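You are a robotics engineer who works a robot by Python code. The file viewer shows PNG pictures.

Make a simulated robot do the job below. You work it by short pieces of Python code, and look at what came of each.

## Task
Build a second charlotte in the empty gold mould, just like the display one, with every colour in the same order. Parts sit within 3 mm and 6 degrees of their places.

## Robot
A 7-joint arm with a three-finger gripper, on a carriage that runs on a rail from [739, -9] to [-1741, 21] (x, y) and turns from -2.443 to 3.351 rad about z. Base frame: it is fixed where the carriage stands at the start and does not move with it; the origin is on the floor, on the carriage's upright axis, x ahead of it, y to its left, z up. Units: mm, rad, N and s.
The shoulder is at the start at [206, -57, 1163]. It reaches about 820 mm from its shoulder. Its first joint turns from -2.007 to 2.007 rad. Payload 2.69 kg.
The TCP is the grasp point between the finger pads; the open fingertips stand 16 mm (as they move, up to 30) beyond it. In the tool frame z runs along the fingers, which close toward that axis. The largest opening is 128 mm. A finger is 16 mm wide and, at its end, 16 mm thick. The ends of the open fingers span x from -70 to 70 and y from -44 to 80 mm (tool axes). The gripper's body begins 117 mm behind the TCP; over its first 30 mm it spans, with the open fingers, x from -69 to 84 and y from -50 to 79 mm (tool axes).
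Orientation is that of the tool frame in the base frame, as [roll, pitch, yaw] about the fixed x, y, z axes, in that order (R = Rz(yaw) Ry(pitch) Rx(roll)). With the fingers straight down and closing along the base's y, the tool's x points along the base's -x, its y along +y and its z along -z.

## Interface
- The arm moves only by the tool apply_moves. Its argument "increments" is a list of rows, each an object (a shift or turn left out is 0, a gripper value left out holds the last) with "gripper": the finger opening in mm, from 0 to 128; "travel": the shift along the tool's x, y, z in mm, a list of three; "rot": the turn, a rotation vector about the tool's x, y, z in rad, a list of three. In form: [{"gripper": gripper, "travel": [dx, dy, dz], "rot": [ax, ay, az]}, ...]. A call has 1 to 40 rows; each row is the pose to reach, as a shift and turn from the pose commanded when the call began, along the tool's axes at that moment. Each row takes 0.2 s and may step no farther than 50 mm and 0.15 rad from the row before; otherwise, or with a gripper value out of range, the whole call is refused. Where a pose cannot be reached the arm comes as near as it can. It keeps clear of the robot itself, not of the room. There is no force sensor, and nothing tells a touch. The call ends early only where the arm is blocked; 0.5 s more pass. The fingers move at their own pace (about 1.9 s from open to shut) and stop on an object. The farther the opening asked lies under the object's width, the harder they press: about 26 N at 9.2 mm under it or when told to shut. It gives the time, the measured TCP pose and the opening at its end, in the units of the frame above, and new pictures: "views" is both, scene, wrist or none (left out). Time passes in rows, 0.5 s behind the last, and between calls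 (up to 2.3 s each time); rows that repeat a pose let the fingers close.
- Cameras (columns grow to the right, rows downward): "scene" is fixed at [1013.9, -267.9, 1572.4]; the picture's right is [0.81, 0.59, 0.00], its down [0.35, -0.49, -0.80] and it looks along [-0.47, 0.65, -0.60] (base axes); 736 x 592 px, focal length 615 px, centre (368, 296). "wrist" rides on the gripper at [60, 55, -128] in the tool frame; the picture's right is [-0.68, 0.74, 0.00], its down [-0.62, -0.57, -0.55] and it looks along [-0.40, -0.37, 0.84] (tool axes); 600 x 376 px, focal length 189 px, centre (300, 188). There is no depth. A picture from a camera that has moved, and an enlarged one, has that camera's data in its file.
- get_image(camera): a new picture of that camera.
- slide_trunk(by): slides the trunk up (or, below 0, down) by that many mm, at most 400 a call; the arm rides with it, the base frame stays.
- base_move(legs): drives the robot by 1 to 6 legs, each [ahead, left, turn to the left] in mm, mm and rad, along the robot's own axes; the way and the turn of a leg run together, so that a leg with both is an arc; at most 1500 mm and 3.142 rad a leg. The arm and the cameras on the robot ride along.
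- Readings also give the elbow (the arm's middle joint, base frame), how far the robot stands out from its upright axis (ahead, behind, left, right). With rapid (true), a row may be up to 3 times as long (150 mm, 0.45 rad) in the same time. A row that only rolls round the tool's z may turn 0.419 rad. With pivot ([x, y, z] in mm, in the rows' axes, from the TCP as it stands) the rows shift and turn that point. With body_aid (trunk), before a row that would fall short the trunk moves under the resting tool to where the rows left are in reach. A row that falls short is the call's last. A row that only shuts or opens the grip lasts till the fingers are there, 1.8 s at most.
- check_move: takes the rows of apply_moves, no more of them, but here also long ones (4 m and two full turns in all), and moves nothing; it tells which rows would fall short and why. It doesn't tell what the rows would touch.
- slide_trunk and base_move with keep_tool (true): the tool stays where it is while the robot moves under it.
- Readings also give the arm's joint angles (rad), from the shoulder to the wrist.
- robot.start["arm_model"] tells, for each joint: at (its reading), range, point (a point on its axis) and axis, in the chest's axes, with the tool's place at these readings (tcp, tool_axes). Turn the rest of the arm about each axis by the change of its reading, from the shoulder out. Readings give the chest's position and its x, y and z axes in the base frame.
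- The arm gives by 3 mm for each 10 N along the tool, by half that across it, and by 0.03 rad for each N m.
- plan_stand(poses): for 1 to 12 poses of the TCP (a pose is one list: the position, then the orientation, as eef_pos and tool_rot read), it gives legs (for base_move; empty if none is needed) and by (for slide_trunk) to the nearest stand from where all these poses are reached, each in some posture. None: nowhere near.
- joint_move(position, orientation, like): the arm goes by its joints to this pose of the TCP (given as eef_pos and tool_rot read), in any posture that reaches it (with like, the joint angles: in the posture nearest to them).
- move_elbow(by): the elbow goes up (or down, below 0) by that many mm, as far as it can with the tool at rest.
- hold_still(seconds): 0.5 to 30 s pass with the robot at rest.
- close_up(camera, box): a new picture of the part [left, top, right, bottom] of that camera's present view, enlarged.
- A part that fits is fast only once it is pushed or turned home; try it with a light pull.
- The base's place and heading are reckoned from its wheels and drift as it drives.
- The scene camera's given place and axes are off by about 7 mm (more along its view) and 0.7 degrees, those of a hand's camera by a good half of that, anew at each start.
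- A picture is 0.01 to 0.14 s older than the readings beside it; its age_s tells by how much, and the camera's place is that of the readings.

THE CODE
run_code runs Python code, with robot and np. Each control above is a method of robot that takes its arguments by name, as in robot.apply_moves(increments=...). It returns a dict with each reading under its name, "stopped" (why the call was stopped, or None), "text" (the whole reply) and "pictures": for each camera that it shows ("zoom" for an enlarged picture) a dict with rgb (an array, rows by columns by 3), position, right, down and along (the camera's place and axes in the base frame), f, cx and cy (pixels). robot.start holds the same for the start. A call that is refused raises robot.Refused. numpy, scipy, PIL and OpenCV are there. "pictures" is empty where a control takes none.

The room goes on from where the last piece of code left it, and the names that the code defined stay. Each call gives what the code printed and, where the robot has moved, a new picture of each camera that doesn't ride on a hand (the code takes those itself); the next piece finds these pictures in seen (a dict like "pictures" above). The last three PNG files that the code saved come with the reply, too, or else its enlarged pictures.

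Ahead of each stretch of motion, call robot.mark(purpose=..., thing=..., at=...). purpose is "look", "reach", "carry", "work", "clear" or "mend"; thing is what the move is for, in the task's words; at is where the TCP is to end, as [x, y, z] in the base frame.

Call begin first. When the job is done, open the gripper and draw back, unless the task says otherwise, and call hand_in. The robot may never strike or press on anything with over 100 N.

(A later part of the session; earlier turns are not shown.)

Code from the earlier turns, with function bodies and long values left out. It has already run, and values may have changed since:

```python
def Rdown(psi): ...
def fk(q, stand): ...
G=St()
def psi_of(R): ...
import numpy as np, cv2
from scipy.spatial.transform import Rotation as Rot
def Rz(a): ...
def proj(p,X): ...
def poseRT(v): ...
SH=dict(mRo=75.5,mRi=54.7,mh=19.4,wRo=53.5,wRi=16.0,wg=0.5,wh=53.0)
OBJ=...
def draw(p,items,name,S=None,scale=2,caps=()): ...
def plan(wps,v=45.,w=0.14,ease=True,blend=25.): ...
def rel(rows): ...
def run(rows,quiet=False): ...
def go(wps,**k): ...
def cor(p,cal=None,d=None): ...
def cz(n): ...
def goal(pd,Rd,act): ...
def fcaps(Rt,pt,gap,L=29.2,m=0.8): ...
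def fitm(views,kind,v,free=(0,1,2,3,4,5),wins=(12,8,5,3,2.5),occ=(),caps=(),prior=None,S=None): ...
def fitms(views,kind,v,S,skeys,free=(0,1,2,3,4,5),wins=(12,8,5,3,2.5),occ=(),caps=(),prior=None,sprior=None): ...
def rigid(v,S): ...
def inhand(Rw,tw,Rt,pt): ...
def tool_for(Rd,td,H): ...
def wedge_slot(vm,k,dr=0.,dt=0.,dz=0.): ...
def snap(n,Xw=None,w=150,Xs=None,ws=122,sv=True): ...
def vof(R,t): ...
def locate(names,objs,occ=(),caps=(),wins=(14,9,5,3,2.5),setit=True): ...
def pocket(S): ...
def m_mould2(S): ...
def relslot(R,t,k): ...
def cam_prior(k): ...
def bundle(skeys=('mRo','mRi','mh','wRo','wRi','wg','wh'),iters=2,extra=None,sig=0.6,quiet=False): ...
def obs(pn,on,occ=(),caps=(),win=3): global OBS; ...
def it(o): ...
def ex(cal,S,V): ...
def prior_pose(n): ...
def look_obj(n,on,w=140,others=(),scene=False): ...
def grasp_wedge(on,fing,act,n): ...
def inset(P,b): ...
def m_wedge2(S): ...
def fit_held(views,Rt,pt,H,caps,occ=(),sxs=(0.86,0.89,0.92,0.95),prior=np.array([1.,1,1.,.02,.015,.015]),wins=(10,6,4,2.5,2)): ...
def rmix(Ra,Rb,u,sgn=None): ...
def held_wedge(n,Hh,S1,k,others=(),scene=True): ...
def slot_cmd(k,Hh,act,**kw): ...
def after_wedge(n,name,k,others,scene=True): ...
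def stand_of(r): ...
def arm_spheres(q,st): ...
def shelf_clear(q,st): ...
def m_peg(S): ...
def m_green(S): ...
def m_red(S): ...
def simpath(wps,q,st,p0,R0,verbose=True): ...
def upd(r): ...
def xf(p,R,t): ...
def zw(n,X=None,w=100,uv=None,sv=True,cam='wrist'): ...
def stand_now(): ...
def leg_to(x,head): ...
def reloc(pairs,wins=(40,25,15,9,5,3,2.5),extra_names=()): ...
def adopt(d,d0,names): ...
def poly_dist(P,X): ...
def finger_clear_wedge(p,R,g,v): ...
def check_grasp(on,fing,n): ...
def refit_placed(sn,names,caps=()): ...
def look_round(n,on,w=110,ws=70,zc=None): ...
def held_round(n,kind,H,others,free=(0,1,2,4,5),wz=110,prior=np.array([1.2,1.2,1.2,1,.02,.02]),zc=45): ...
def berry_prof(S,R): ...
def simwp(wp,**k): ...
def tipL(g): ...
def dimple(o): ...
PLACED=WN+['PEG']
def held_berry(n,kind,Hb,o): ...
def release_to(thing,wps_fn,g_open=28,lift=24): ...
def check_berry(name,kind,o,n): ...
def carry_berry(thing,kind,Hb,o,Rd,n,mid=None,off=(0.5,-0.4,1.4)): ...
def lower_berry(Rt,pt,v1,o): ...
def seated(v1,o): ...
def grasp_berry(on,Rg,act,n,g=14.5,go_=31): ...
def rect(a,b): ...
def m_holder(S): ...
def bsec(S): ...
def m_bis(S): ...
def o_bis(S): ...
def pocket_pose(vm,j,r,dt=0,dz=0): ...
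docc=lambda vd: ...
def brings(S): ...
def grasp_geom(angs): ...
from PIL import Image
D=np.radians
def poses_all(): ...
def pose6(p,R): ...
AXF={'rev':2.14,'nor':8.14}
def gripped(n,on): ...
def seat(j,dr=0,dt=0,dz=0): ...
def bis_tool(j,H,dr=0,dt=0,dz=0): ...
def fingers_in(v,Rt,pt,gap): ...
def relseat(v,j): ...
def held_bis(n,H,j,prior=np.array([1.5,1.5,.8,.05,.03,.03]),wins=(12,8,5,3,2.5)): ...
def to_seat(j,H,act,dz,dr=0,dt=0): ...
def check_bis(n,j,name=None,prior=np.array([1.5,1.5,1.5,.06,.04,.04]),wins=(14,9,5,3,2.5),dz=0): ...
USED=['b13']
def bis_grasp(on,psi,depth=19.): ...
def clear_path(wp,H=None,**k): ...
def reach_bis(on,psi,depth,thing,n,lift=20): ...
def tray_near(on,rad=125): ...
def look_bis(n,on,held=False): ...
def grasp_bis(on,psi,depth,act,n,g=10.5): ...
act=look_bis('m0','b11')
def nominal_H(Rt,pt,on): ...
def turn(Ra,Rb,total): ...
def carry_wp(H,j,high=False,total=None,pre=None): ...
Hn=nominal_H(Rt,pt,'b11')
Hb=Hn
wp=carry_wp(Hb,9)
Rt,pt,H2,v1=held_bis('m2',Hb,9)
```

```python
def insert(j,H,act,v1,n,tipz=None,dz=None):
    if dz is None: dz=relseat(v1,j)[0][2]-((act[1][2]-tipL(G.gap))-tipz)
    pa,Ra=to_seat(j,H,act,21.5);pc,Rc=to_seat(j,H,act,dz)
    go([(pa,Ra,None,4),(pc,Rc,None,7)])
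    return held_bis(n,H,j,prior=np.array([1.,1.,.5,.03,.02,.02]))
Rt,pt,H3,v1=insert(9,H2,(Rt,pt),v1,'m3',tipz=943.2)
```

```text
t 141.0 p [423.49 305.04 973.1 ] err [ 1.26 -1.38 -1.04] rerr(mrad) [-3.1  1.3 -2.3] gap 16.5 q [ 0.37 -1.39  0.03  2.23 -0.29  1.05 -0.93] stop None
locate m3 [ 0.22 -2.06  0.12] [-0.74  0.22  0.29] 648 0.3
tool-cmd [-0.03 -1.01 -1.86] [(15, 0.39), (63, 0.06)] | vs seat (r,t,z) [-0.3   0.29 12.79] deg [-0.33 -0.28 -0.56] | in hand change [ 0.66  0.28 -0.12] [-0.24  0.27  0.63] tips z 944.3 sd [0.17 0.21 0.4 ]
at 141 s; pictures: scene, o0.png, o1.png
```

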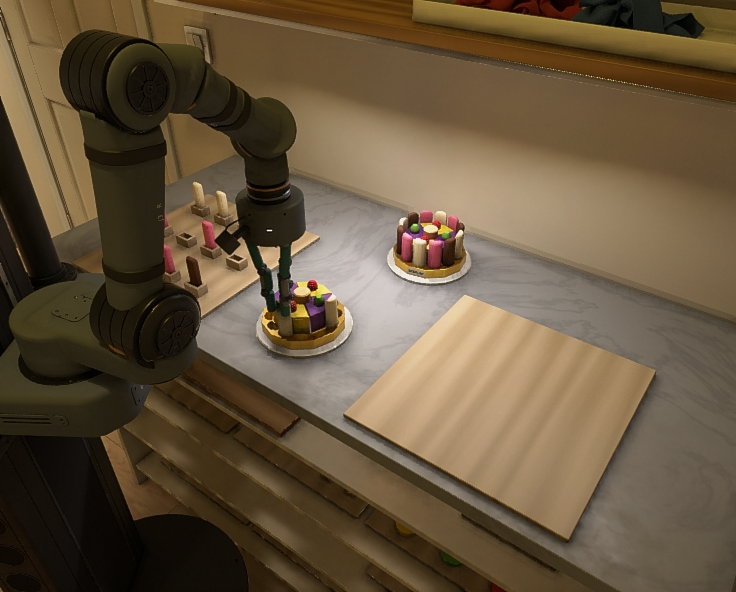

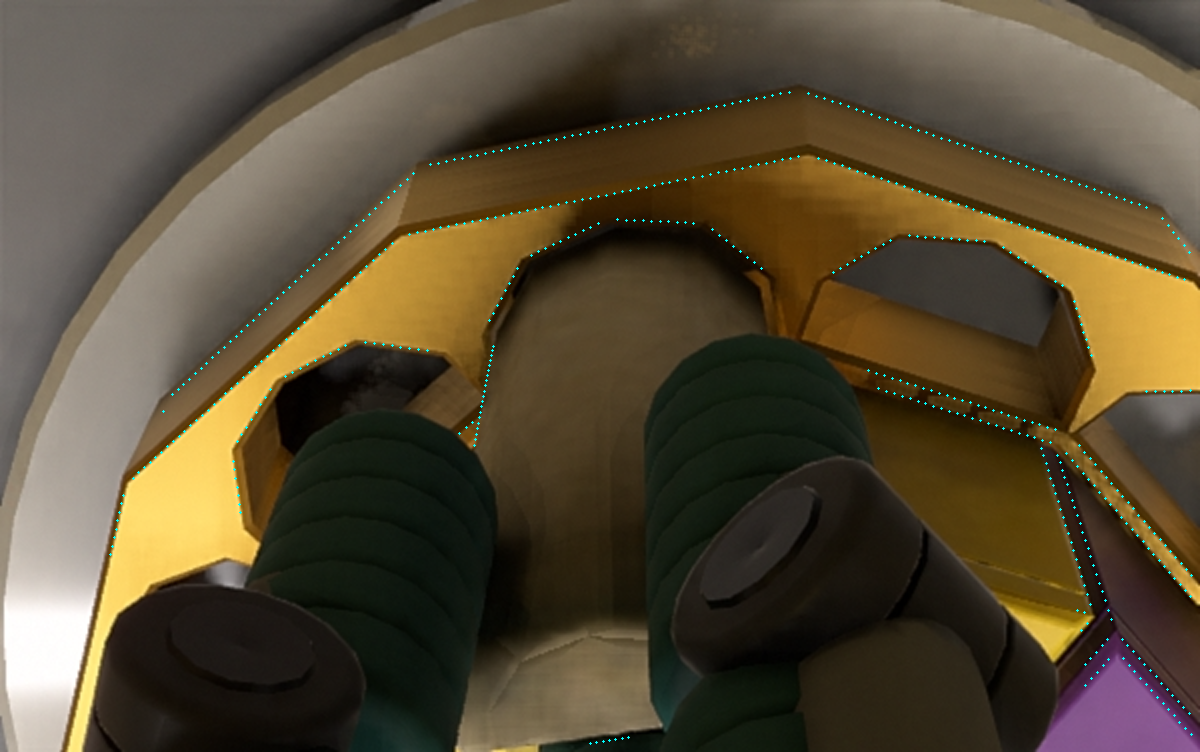

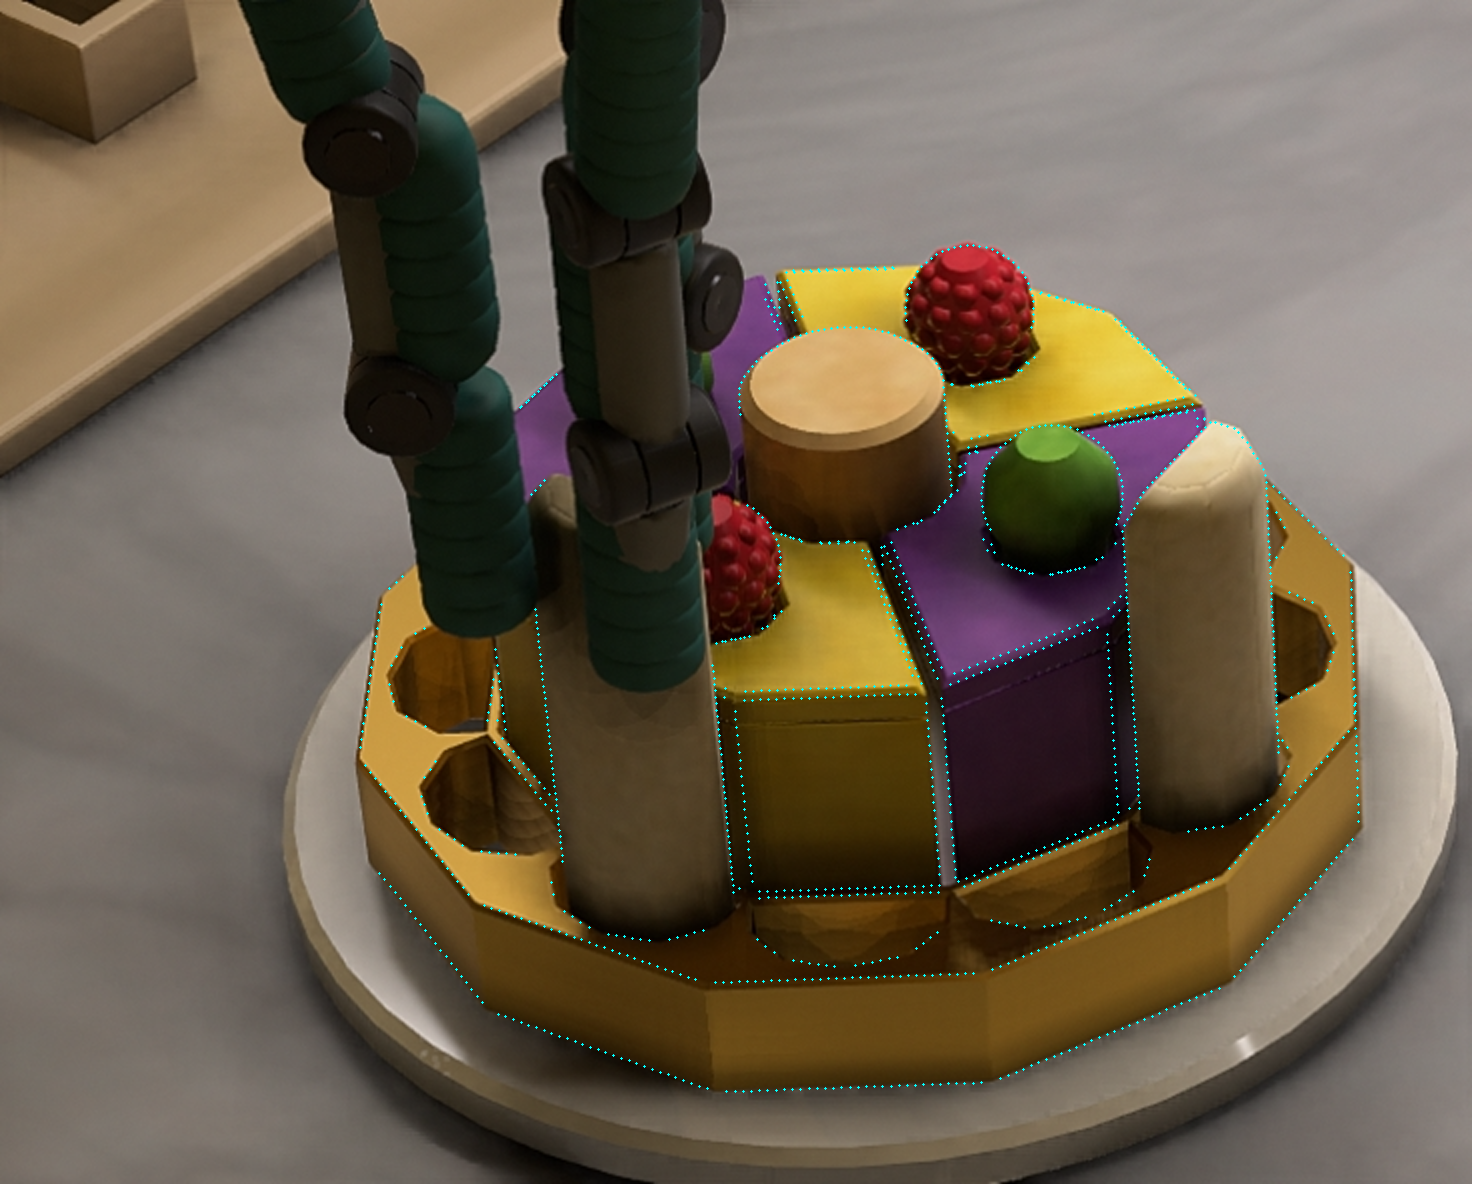

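```python
robot.mark(purpose='clear',thing='cream biscuit',at=[float(x) for x in G.cp+[0,0,20]])
run([(G.cp,G.cR,20.5)])
Rt,pt,v1=check_bis('m4',9,'B9')
```

```text
t 141.6 p [423.49 305.14 973.1 ] err [ 1.26 -1.28 -1.04] rerr(mrad) [-2.4  0.5 -0.3] gap 20.8 q [ 0.37 -1.39  0.03  2.23 -0.29  1.05 -0.93] stop None
locate m4 [ 0.11 -1.99  0.07] [-0.71  0.18  0.04] 615 0.25
[(46, 0.22), (70, 0.18)] | vs seat (r,t,z) [-0.23  0.54 -0.21] deg [ 0.06 -0.13  1.23] tips z 943.8 sd [0.16 0.22 0.25]
at 142 s; pictures: scene, o0.png, o1.png
```

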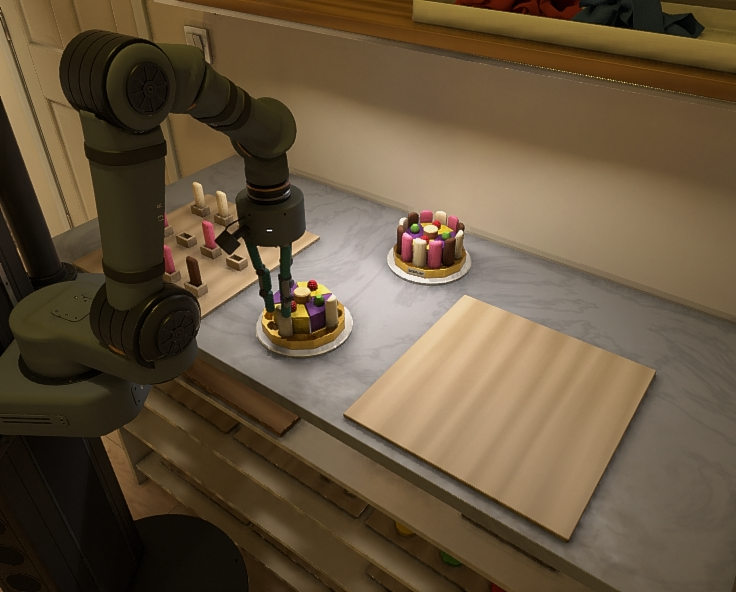

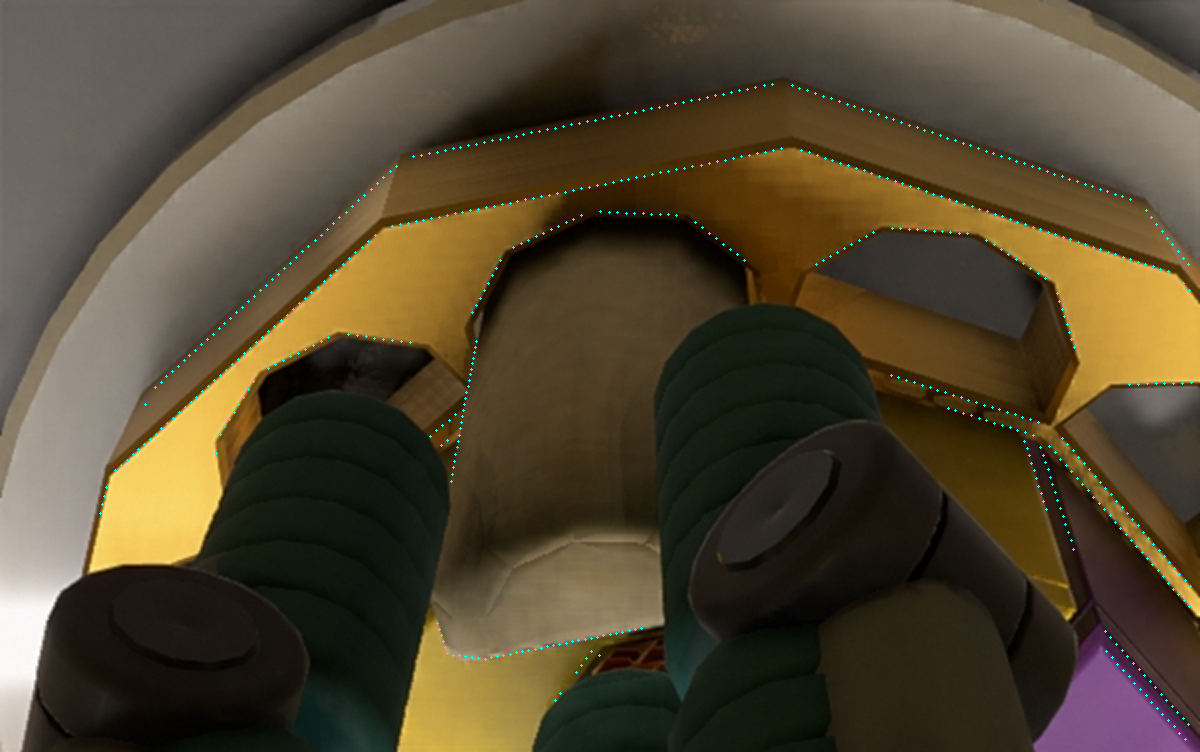

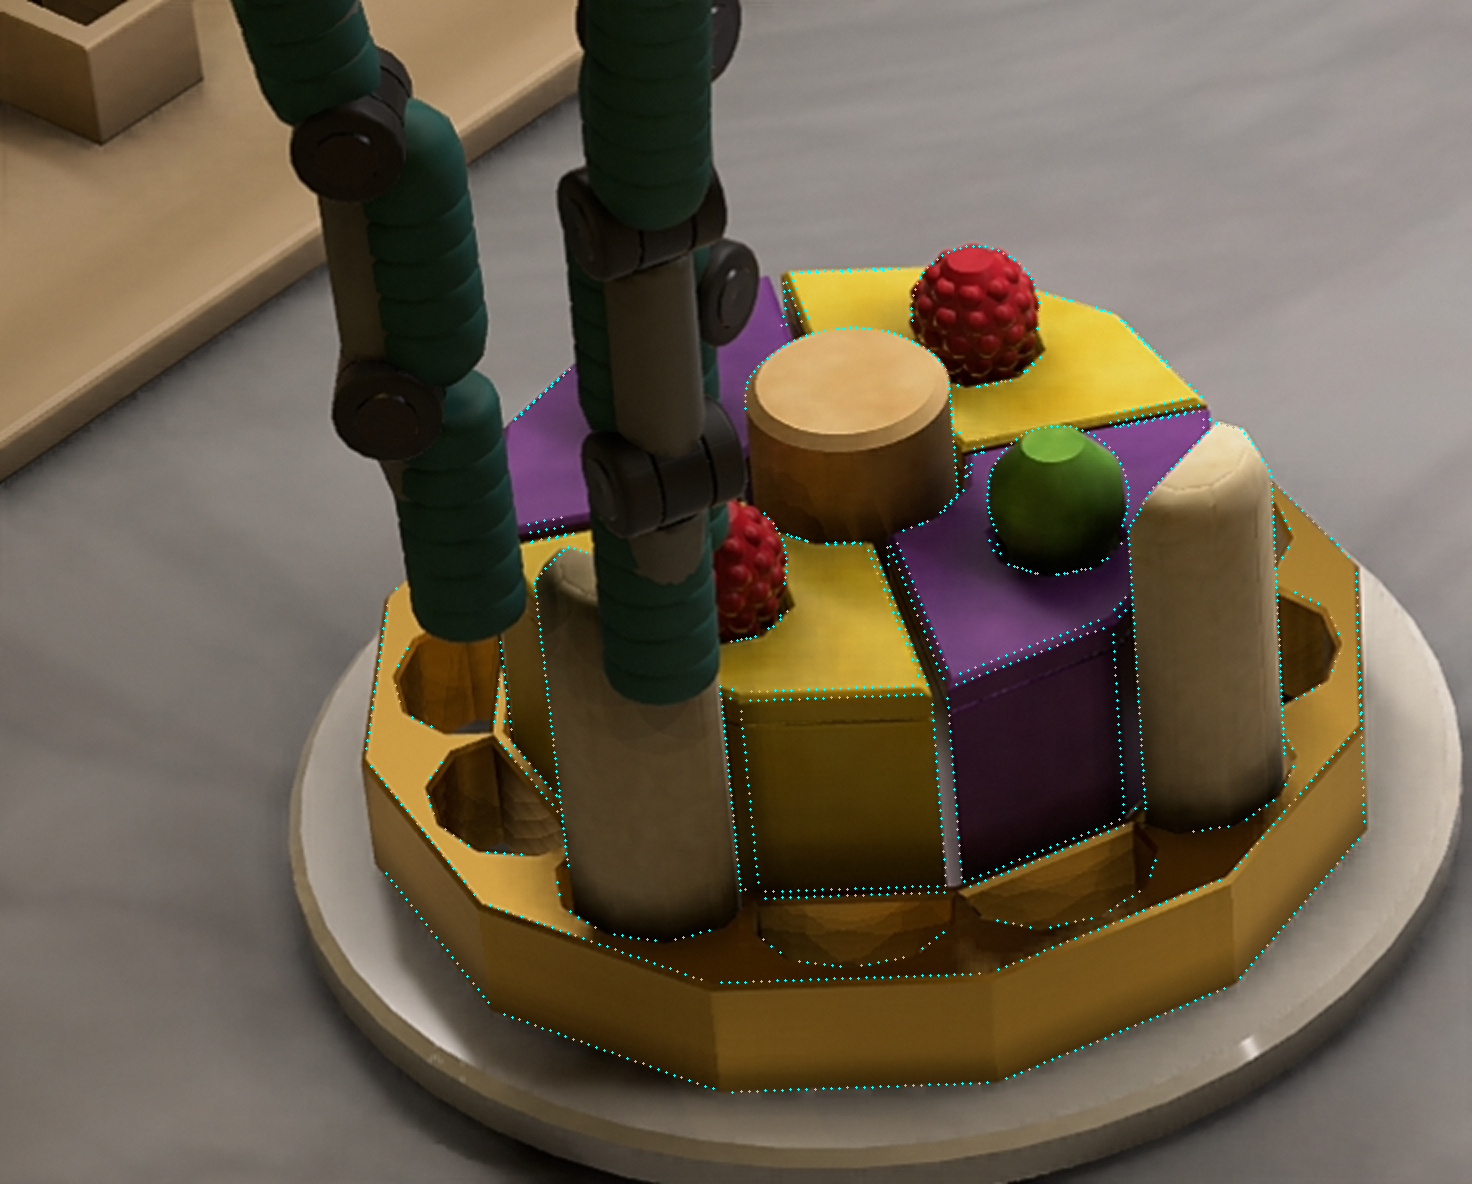

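```python
T,pts,axs=fk(G.q,stand_now());print(pts.round(0).tolist(),axs[5],T[:3,3],G.p)
p=zw('arm2',pts[5],150,cam='scene',sv=False);pc_=cz('arm2')
im=np.asarray(p['rgb']).astype(np.uint8).copy()
def circ(c,a,r,n=60):
    u=np.cross(a,[0.1,0.2,1]);u/=np.linalg.norm(u);w=np.cross(a,u);th=np.linspace(0,2*np.pi,n);return c+r*(np.outer(np.cos(th),u)+np.outer(np.sin(th),w))
for s_,col in((-45,(255,255,0)),(0,(0,255,255)),(45,(255,0,255))):
    for uv in proj(pc_,circ(pts[5]+axs[5]*s_,axs[5],45)): cv2.circle(im,(int(uv[0]),int(uv[1])),1,col,-1)
# shelf edge hypothesis
for uv in proj(pc_,np.c_[np.linspace(-300,900,200),np.full(200,560),np.full(200,1303)]): cv2.circle(im,(int(uv[0]),int(uv[1])),1,(255,0,0),-1)
Image.fromarray(im).save('a1.png')
full=dict(robot.get_image(camera='scene')['pictures']['scene']);pf=cor(full);im=cv2.resize(np.asarray(full['rgb']).astype(np.uint8),None,fx=2,fy=2)[:600]
for uv in proj(pf,np.c_[np.arange(-300,1200,20),np.full(75,560),np.full(75,1303)]): cv2.circle(im,(int(uv[0]*2),int(uv[1]*2)),2,(255,0,0),-1)
for x in (-300,-200,-100,0,200,400): 
    uv=proj(pf,np.array([[x,560,1303.]]))[0];cv2.putText(im,str(x),(int(uv[0]*2),int(uv[1]*2)+20),0,.5,(255,255,0))
Image.fromarray(im).save('a2.png')
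```

```text
[[276.0, 30.0, 987.0], [429.0, 63.0, 1067.0], [429.0, 63.0, 1087.0], [428.0, 106.0, 1373.0], [425.0, 186.0, 1353.0], [421.0, 308.0, 1252.0], [421.0, 307.0, 1182.0]] [-0.84  0.2  -0.51] [422.63 304.15 972.26] [423.49 305.14 973.1 ]
at 142 s; pictures: a1.png, a2.png
```

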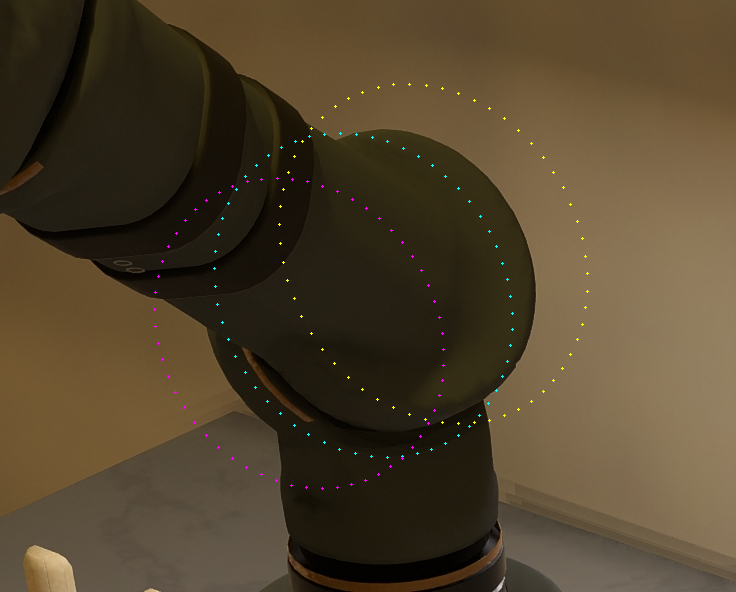

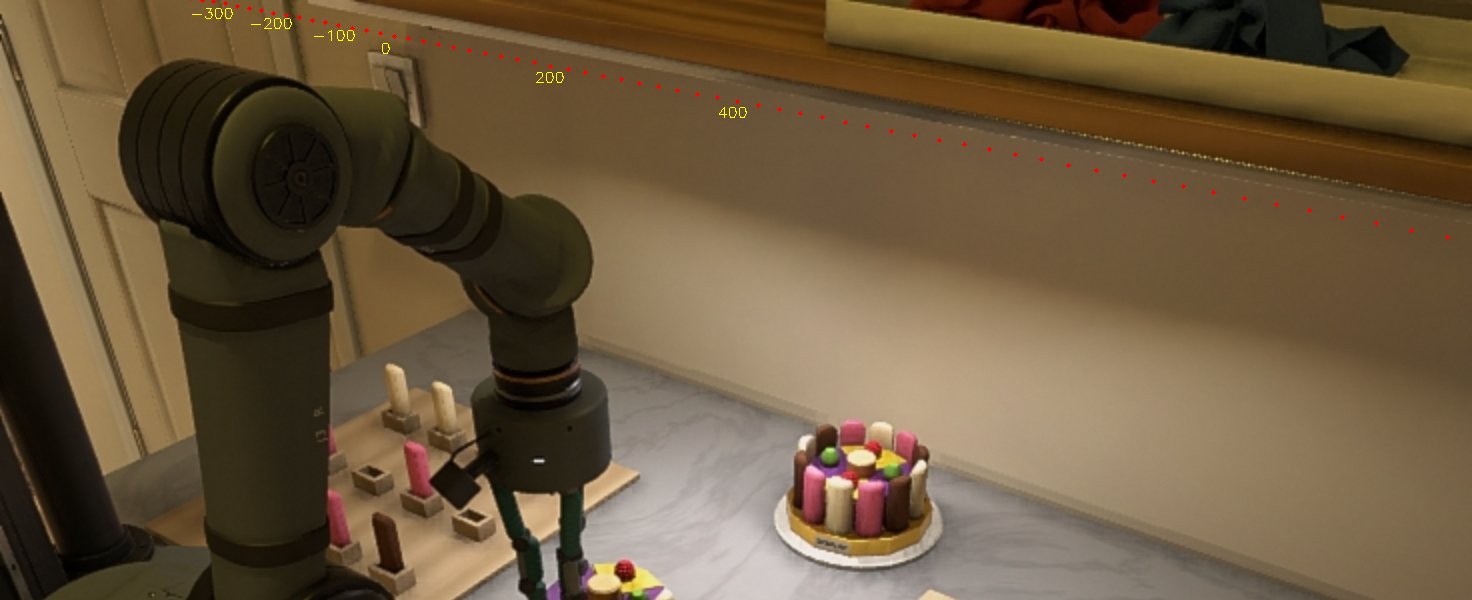

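```python
def Rx_(a): return Rot.from_rotvec([a,0,0]).as_matrix()
def tilted(ptip,R,deg,L=29.):
    R2=Rx_(D(deg))@R;return ptip-R2@np.array([0,0,L]),R2
def reach_wp(on,psi,depth,total=None,lift=None):
    pg,Rg=bis_grasp(on,psi,depth);p0=G.cp.copy();R0=G.cR.copy()
    hov,Rh=tilted(np.r_[pg[:2],957.],Rg,9 if on[1]=='2' else 0)
    if total is None: total=(psi_of(Rg)-psi_of(R0)+np.pi)%(2*np.pi)-np.pi
    f=turn(R0,Rh,total);d=hov[:2]-p0[:2];L=np.linalg.norm(d);e=d/L
    return [(np.r_[p0[:2],984],R0,None,14),(np.r_[p0[:2]+e*30,995],f(25/L),28,35),(np.r_[(p0[:2]+hov[:2])/2,995],f(.5),28),(np.r_[hov[:2]-e*25,hov[2]+4],f(1-12/L),28),(hov,Rh,28,25)],pg
def reach_bis(on,psi,depth,thing,n,total=None):
    wp,pg=reach_wp(on,psi,depth,total);m=simwp(wp);assert m>20
    r=robot.check_move(increments=rel(plan(wp)));assert 'every row is in reach' in r['text'],r['text']
    robot.mark(purpose='reach',thing=thing,at=[float(x) for x in pg])
    go(wp)
    print('shelf now',round(shelf_clear(G.q,stand_now())))
    return look_bis(n,on)
act=reach_bis('b21',210,15.5,'cream biscuit','n0')
```

```text
sim: shelf 33 err 0.0 q [-0.64 -1.12  0.66  1.19 -0.52  1.4  -0.11]
t 144.9 p [ 23.8  533.59 984.2 ] err [-1.02 -0.46 -1.44] rerr(mrad) [-4.3 -4.3  1. ] gap 27.5 q [-0.64 -1.12  0.66  1.18 -0.52  1.41 -0.12] stop None
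shelf now 31
locate n0 [-0.36 -0.42  0.62] [-0.39  0.58 -0.06] 406 0.29
tool-cmd [-0.09  1.25 -1.19] [-5.74 -2.85  1.09] | biscuit shift [-0.05 -0.06  0.  ] [-89.8   0.    0. ] [(79, 0.12)]
at 145 s; pictures: scene, o0.png
```

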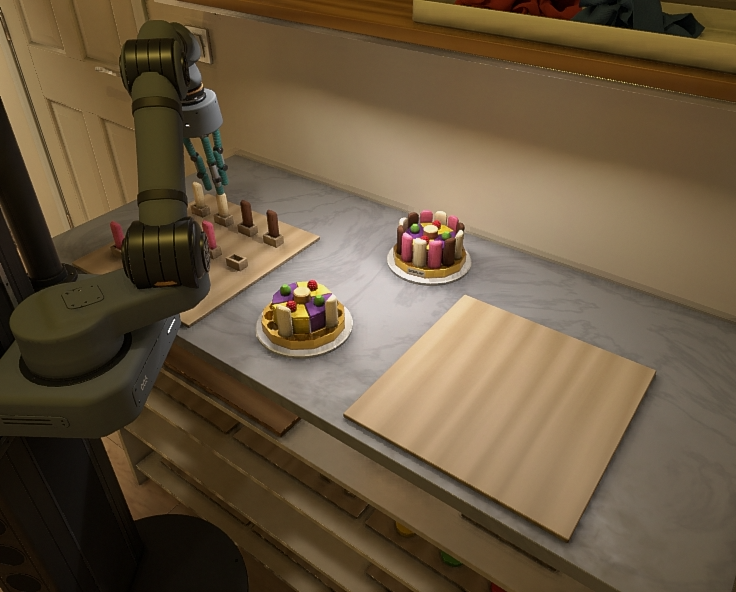

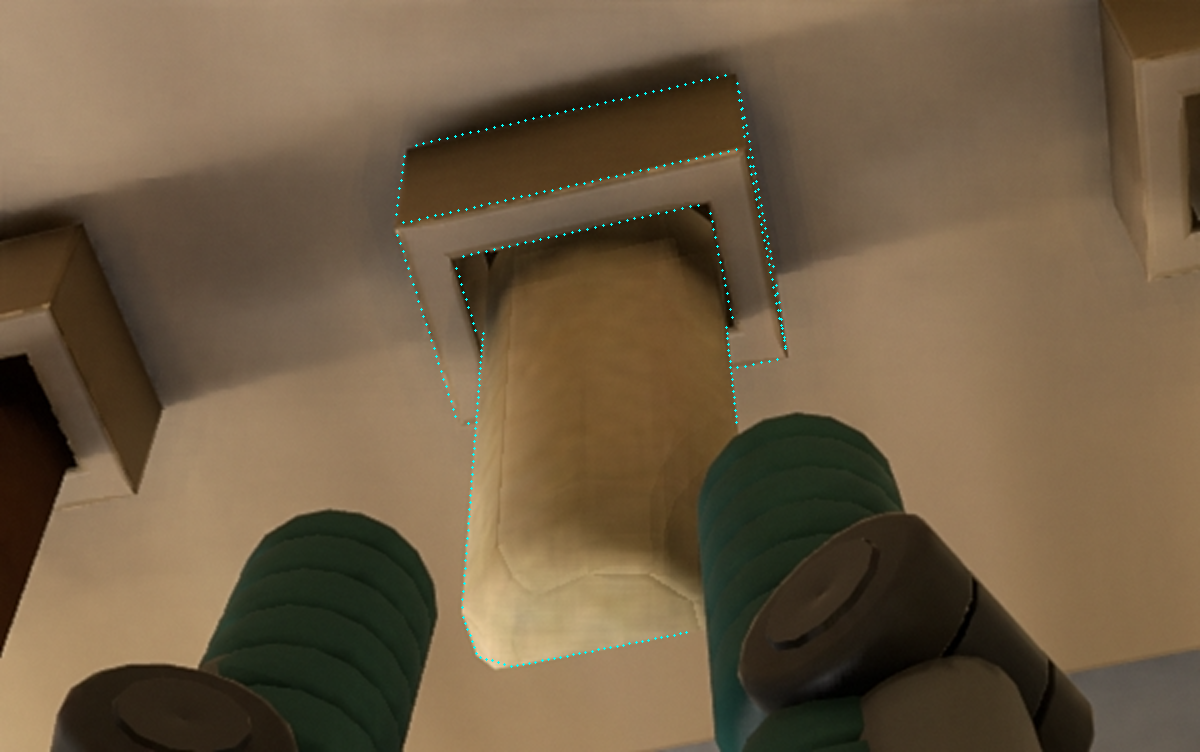

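```python
def grasp_bis(on,psi,depth,act,n,g=10.5):
    pg,Rg=bis_grasp(on,psi,depth);wp=[]
    if on[1]=='2':
        pm,Rm=tilted(np.r_[pg[:2],pg[2]-29+9],Rg,5);wp=[(*goal(pm,Rm,act),None,11)]
    pc,Rc=goal(pg,Rg,act);wp+=[(pc,Rc,None,13)]
    m=simwp(wp,w=0.06);assert m>12
    rows=plan(wp,w=0.06);rows+= [(pc,Rc,G.cg),(pc,Rc,g)]
    run(rows)
    Rt,pt,Hm=look_bis(n,on,held=True);Hn=nominal_H(Rt,pt,on)
    print('nominal',Hn[1],'measured',Hm[1],np.degrees(Rot.from_matrix(Hm[0]@Hn[0].T).as_rotvec()))
    return Rt,pt,Hn,Hm
Rt,pt,Hn,Hm=grasp_bis('b21',210,15.5,act,'n1')
```

```text
sim: shelf 19 err 0.0 q [-0.73 -0.95  0.76  1.07 -0.46  1.55 -0.29]
t 146.9 p [ 25.1  537.49 958.4 ] err [ 0.23  0.22 -2.37] rerr(mrad) [ 0.8 -1.9 -2.4] gap 16.6 q [-0.73 -0.96  0.76  1.09 -0.46  1.53 -0.28] stop None
locate n1 [-0.36 -2.18  0.9 ] [-0.73  0.21 -0.44] 289 0.33
tool-cmd [-0.2  -0.08 -1.54] [ 1.45 -0.95 -0.44] | biscuit shift [-0.1  -0.34 -0.02] [-89.9   0.8   0. ] [(12, 0.36)]
[[16.3, -14.2, 61.4], [16.3, 14.0, 61.4], [-8.2, -0.1, 61.2]] gap 16.6
nominal [-1.42 -0.82 89.33] measured [-1.65 -1.13 89.37] [ 0.23 -0.29  0.  ]
at 147 s; pictures: scene, o0.png
```

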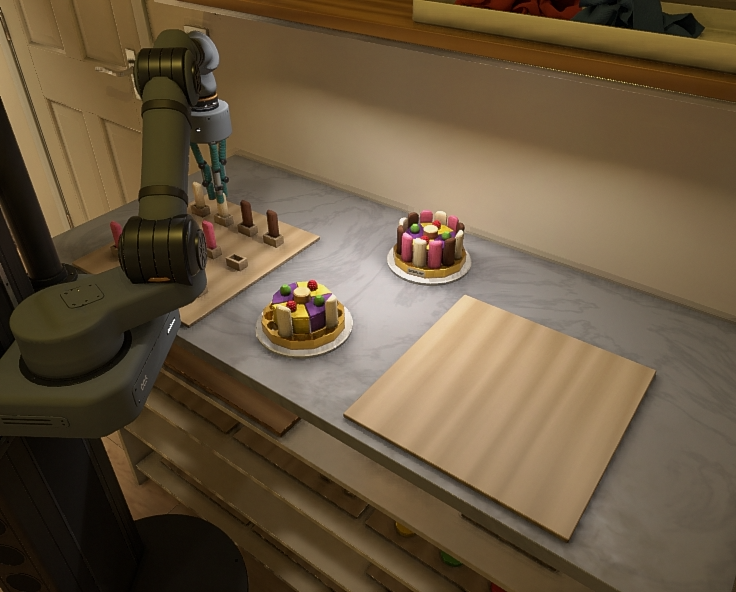

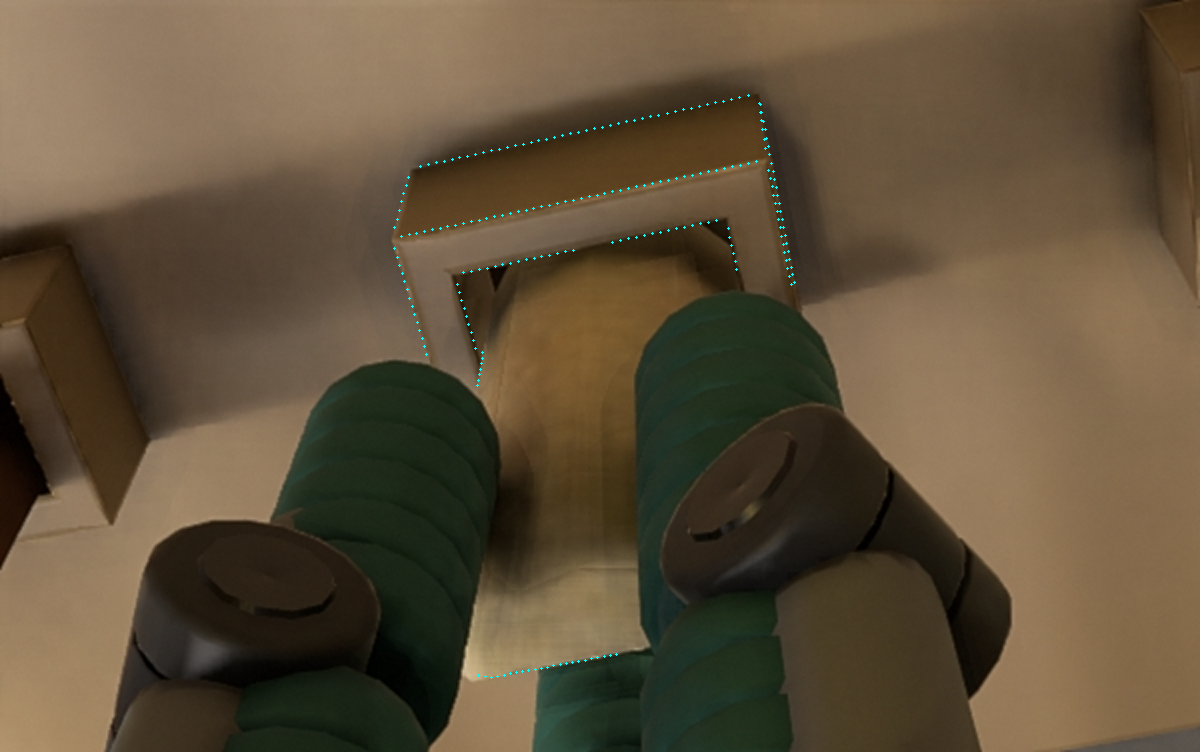

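```python
def back_pre(H,total):
    b0=G.cp+G.cR@H[1];out=[]
    for s,th,v_ in ((8,3,9),(16,5.5,10),(26,8,14)):
        R=Rx_(D(th))@G.cR;b=b0+[0,(16.6-s)*np.tan(D(th)),s];out.append((b-R@H[1],R,None,v_))
    for db,th,u,v_ in (([5,-22,62],8,.05,34),([36,-52,89],5,.16,42)):
        R=Rx_(D(th))@Rz(total*u)@G.cR;out.append((b0+db-R@H[1],R,None,v_))
    return out
def carry_bis(on,H,j,thing,n,high=False,total=None):
    Rh=bis_tool(j,H)[1]
    if total is None: total=(psi_of(Rh)-psi_of(G.cR)+np.pi)%(2*np.pi)-np.pi
    wp=carry_wp(H,j,high,total*.84,back_pre(H,total)) if on[1]=='2' else carry_wp(H,j,high,total)
    m=simwp(wp);assert m>12
    rows=plan(wp);print(len(rows),'rows:',' '.join(str((p_+R_@H[1]).round(0).astype(int).tolist()) for p_,R_,g_ in rows))
    r=robot.check_move(increments=rel(rows[:40]));assert 'every row is in reach' in r['text'],r['text']
    if on not in USED: USED.append(on)
    robot.mark(purpose='carry',thing=thing,at=[float(x) for x in bis_tool(j,H,dz=10 if j%3==0 else 0)[0]])
    run(rows)
    return held_bis(n,H,j)
Rt,pt,H2,v1=carry_bis('b21',Hm,6,'cream biscuit','n2')
```

```text
sim: shelf 19 err 0.0 q [ 0.13 -1.38  0.07  2.09 -0.31  1.15  0.84]
19 rows: [25, 540, 874] [25, 540, 881] [25, 539, 891] [27, 531, 910] [34, 514, 937] [59, 490, 958] [90, 475, 961] [122, 461, 961] [155, 447, 961] [187, 433, 961] [219, 419, 961] [250, 404, 960] [282, 389, 959] [314, 375, 958] [345, 360, 957] [348, 358, 940] [349, 358, 921] [349, 358, 904] [350, 358, 898]
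t 151.0 p [349.47 360.21 986.8 ] err [ 1.18  2.18 -1.01] rerr(mrad) [-3.9 -0.6  3.1] gap 15.9 q [ 0.09 -1.32  0.06  2.11 -0.3   1.14  0.83] stop None
locate n2 [-0.9  -0.41 -1.11] [ 0.49 -0.25  0.02] 681 0.52
tool-cmd [ 0.01  1.87 -2.93] [(68, 0.39), (55, 0.2)] | vs seat (r,t,z) [ 0.25 -1.34 25.26] deg [0.36 0.51 1.12] | in hand change [-0.02 -0.16 -0.68] [ 0.3  -0.29 -0.93] tips z 956.9 sd [0.13 0.13 0.33]
at 151 s; pictures: scene, o0.png, o1.png
```

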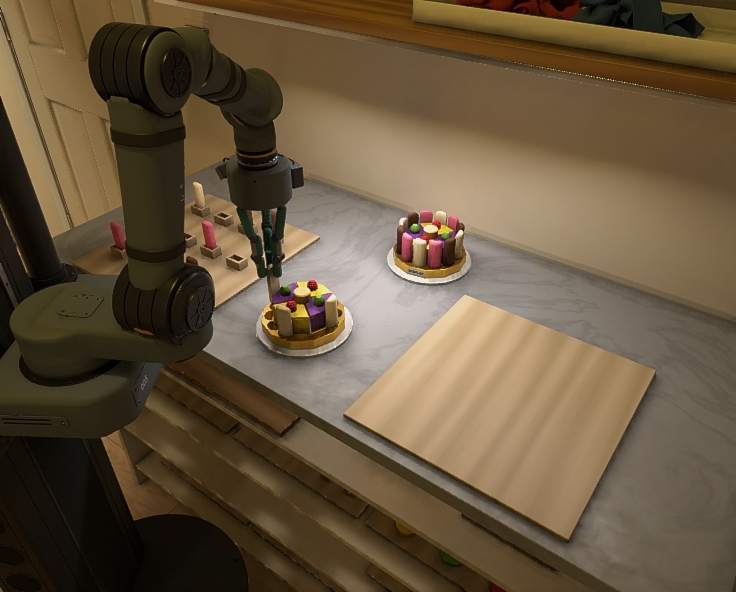

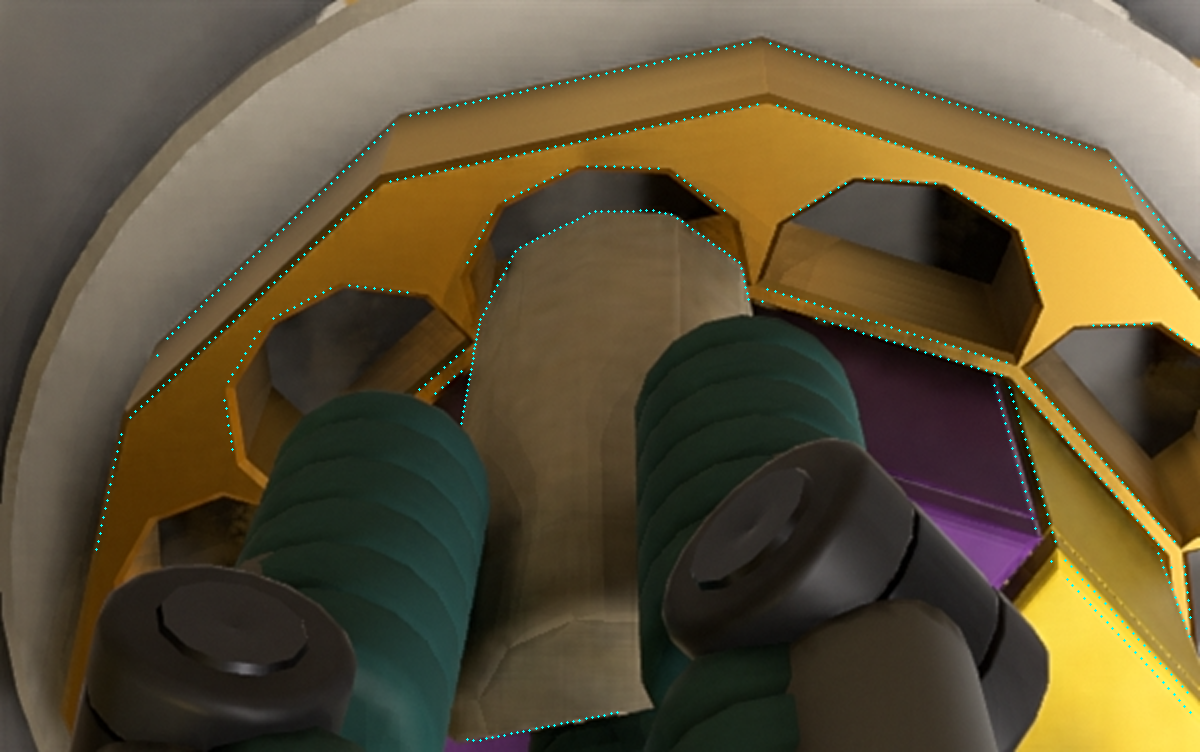

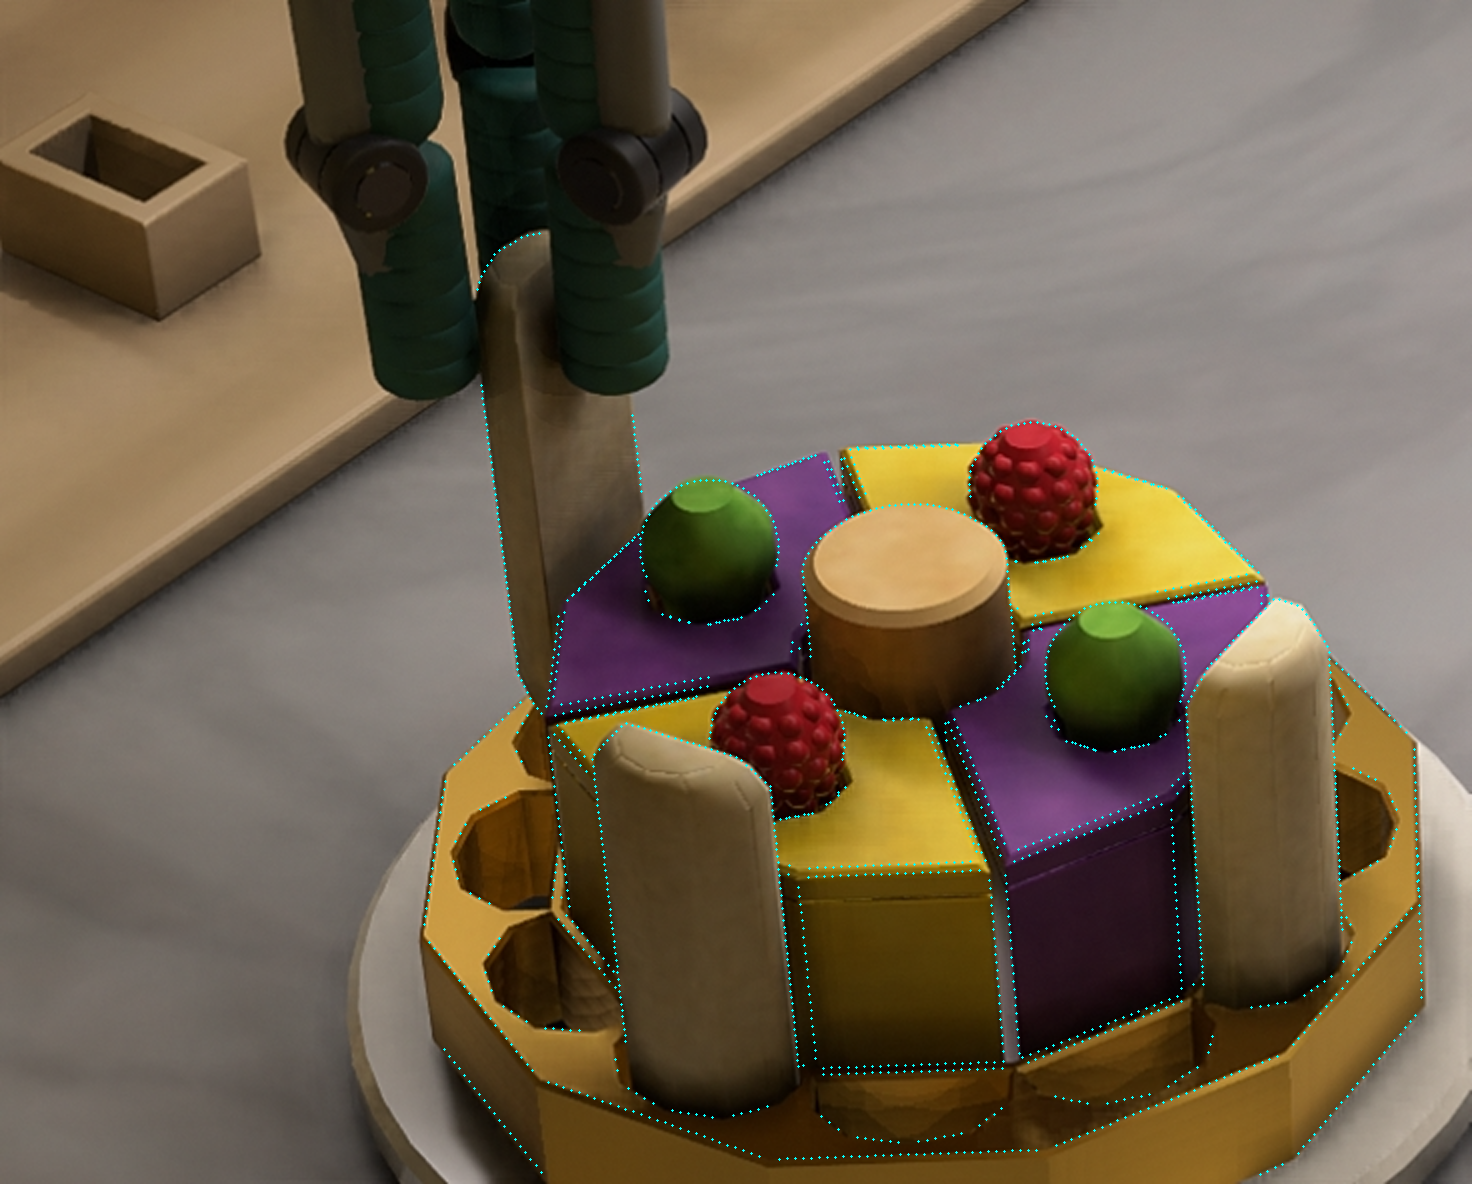

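```python
Rt,pt,H3,v1=insert(6,H2,(Rt,pt),v1,'n3',tipz=943.0)
```

```text
t 152.6 p [350.17 357.91 973.5 ] err [ 0.58  1.58 -0.4 ] rerr(mrad) [-1.4 -1.9  0.5] gap 15.9 q [ 0.1  -1.33  0.07  2.16 -0.27  1.05  0.86] stop None
locate n3 [-0.73  0.04 -1.54] [ 0.2  -0.15  0.5 ] 630 0.71
tool-cmd [ 0.46  1.28 -2.95] [(19, 0.41), (39, 0.11)] | vs seat (r,t,z) [ 0.75 -0.11 11.87] deg [-0.72 -0.47  0.79] | in hand change [ 0.77  0.74 -0.54] [-0.54  0.17 -0.85] tips z 943.0 sd [0.38 0.29 0.38]
at 153 s; pictures: scene, o0.png, o1.png
```

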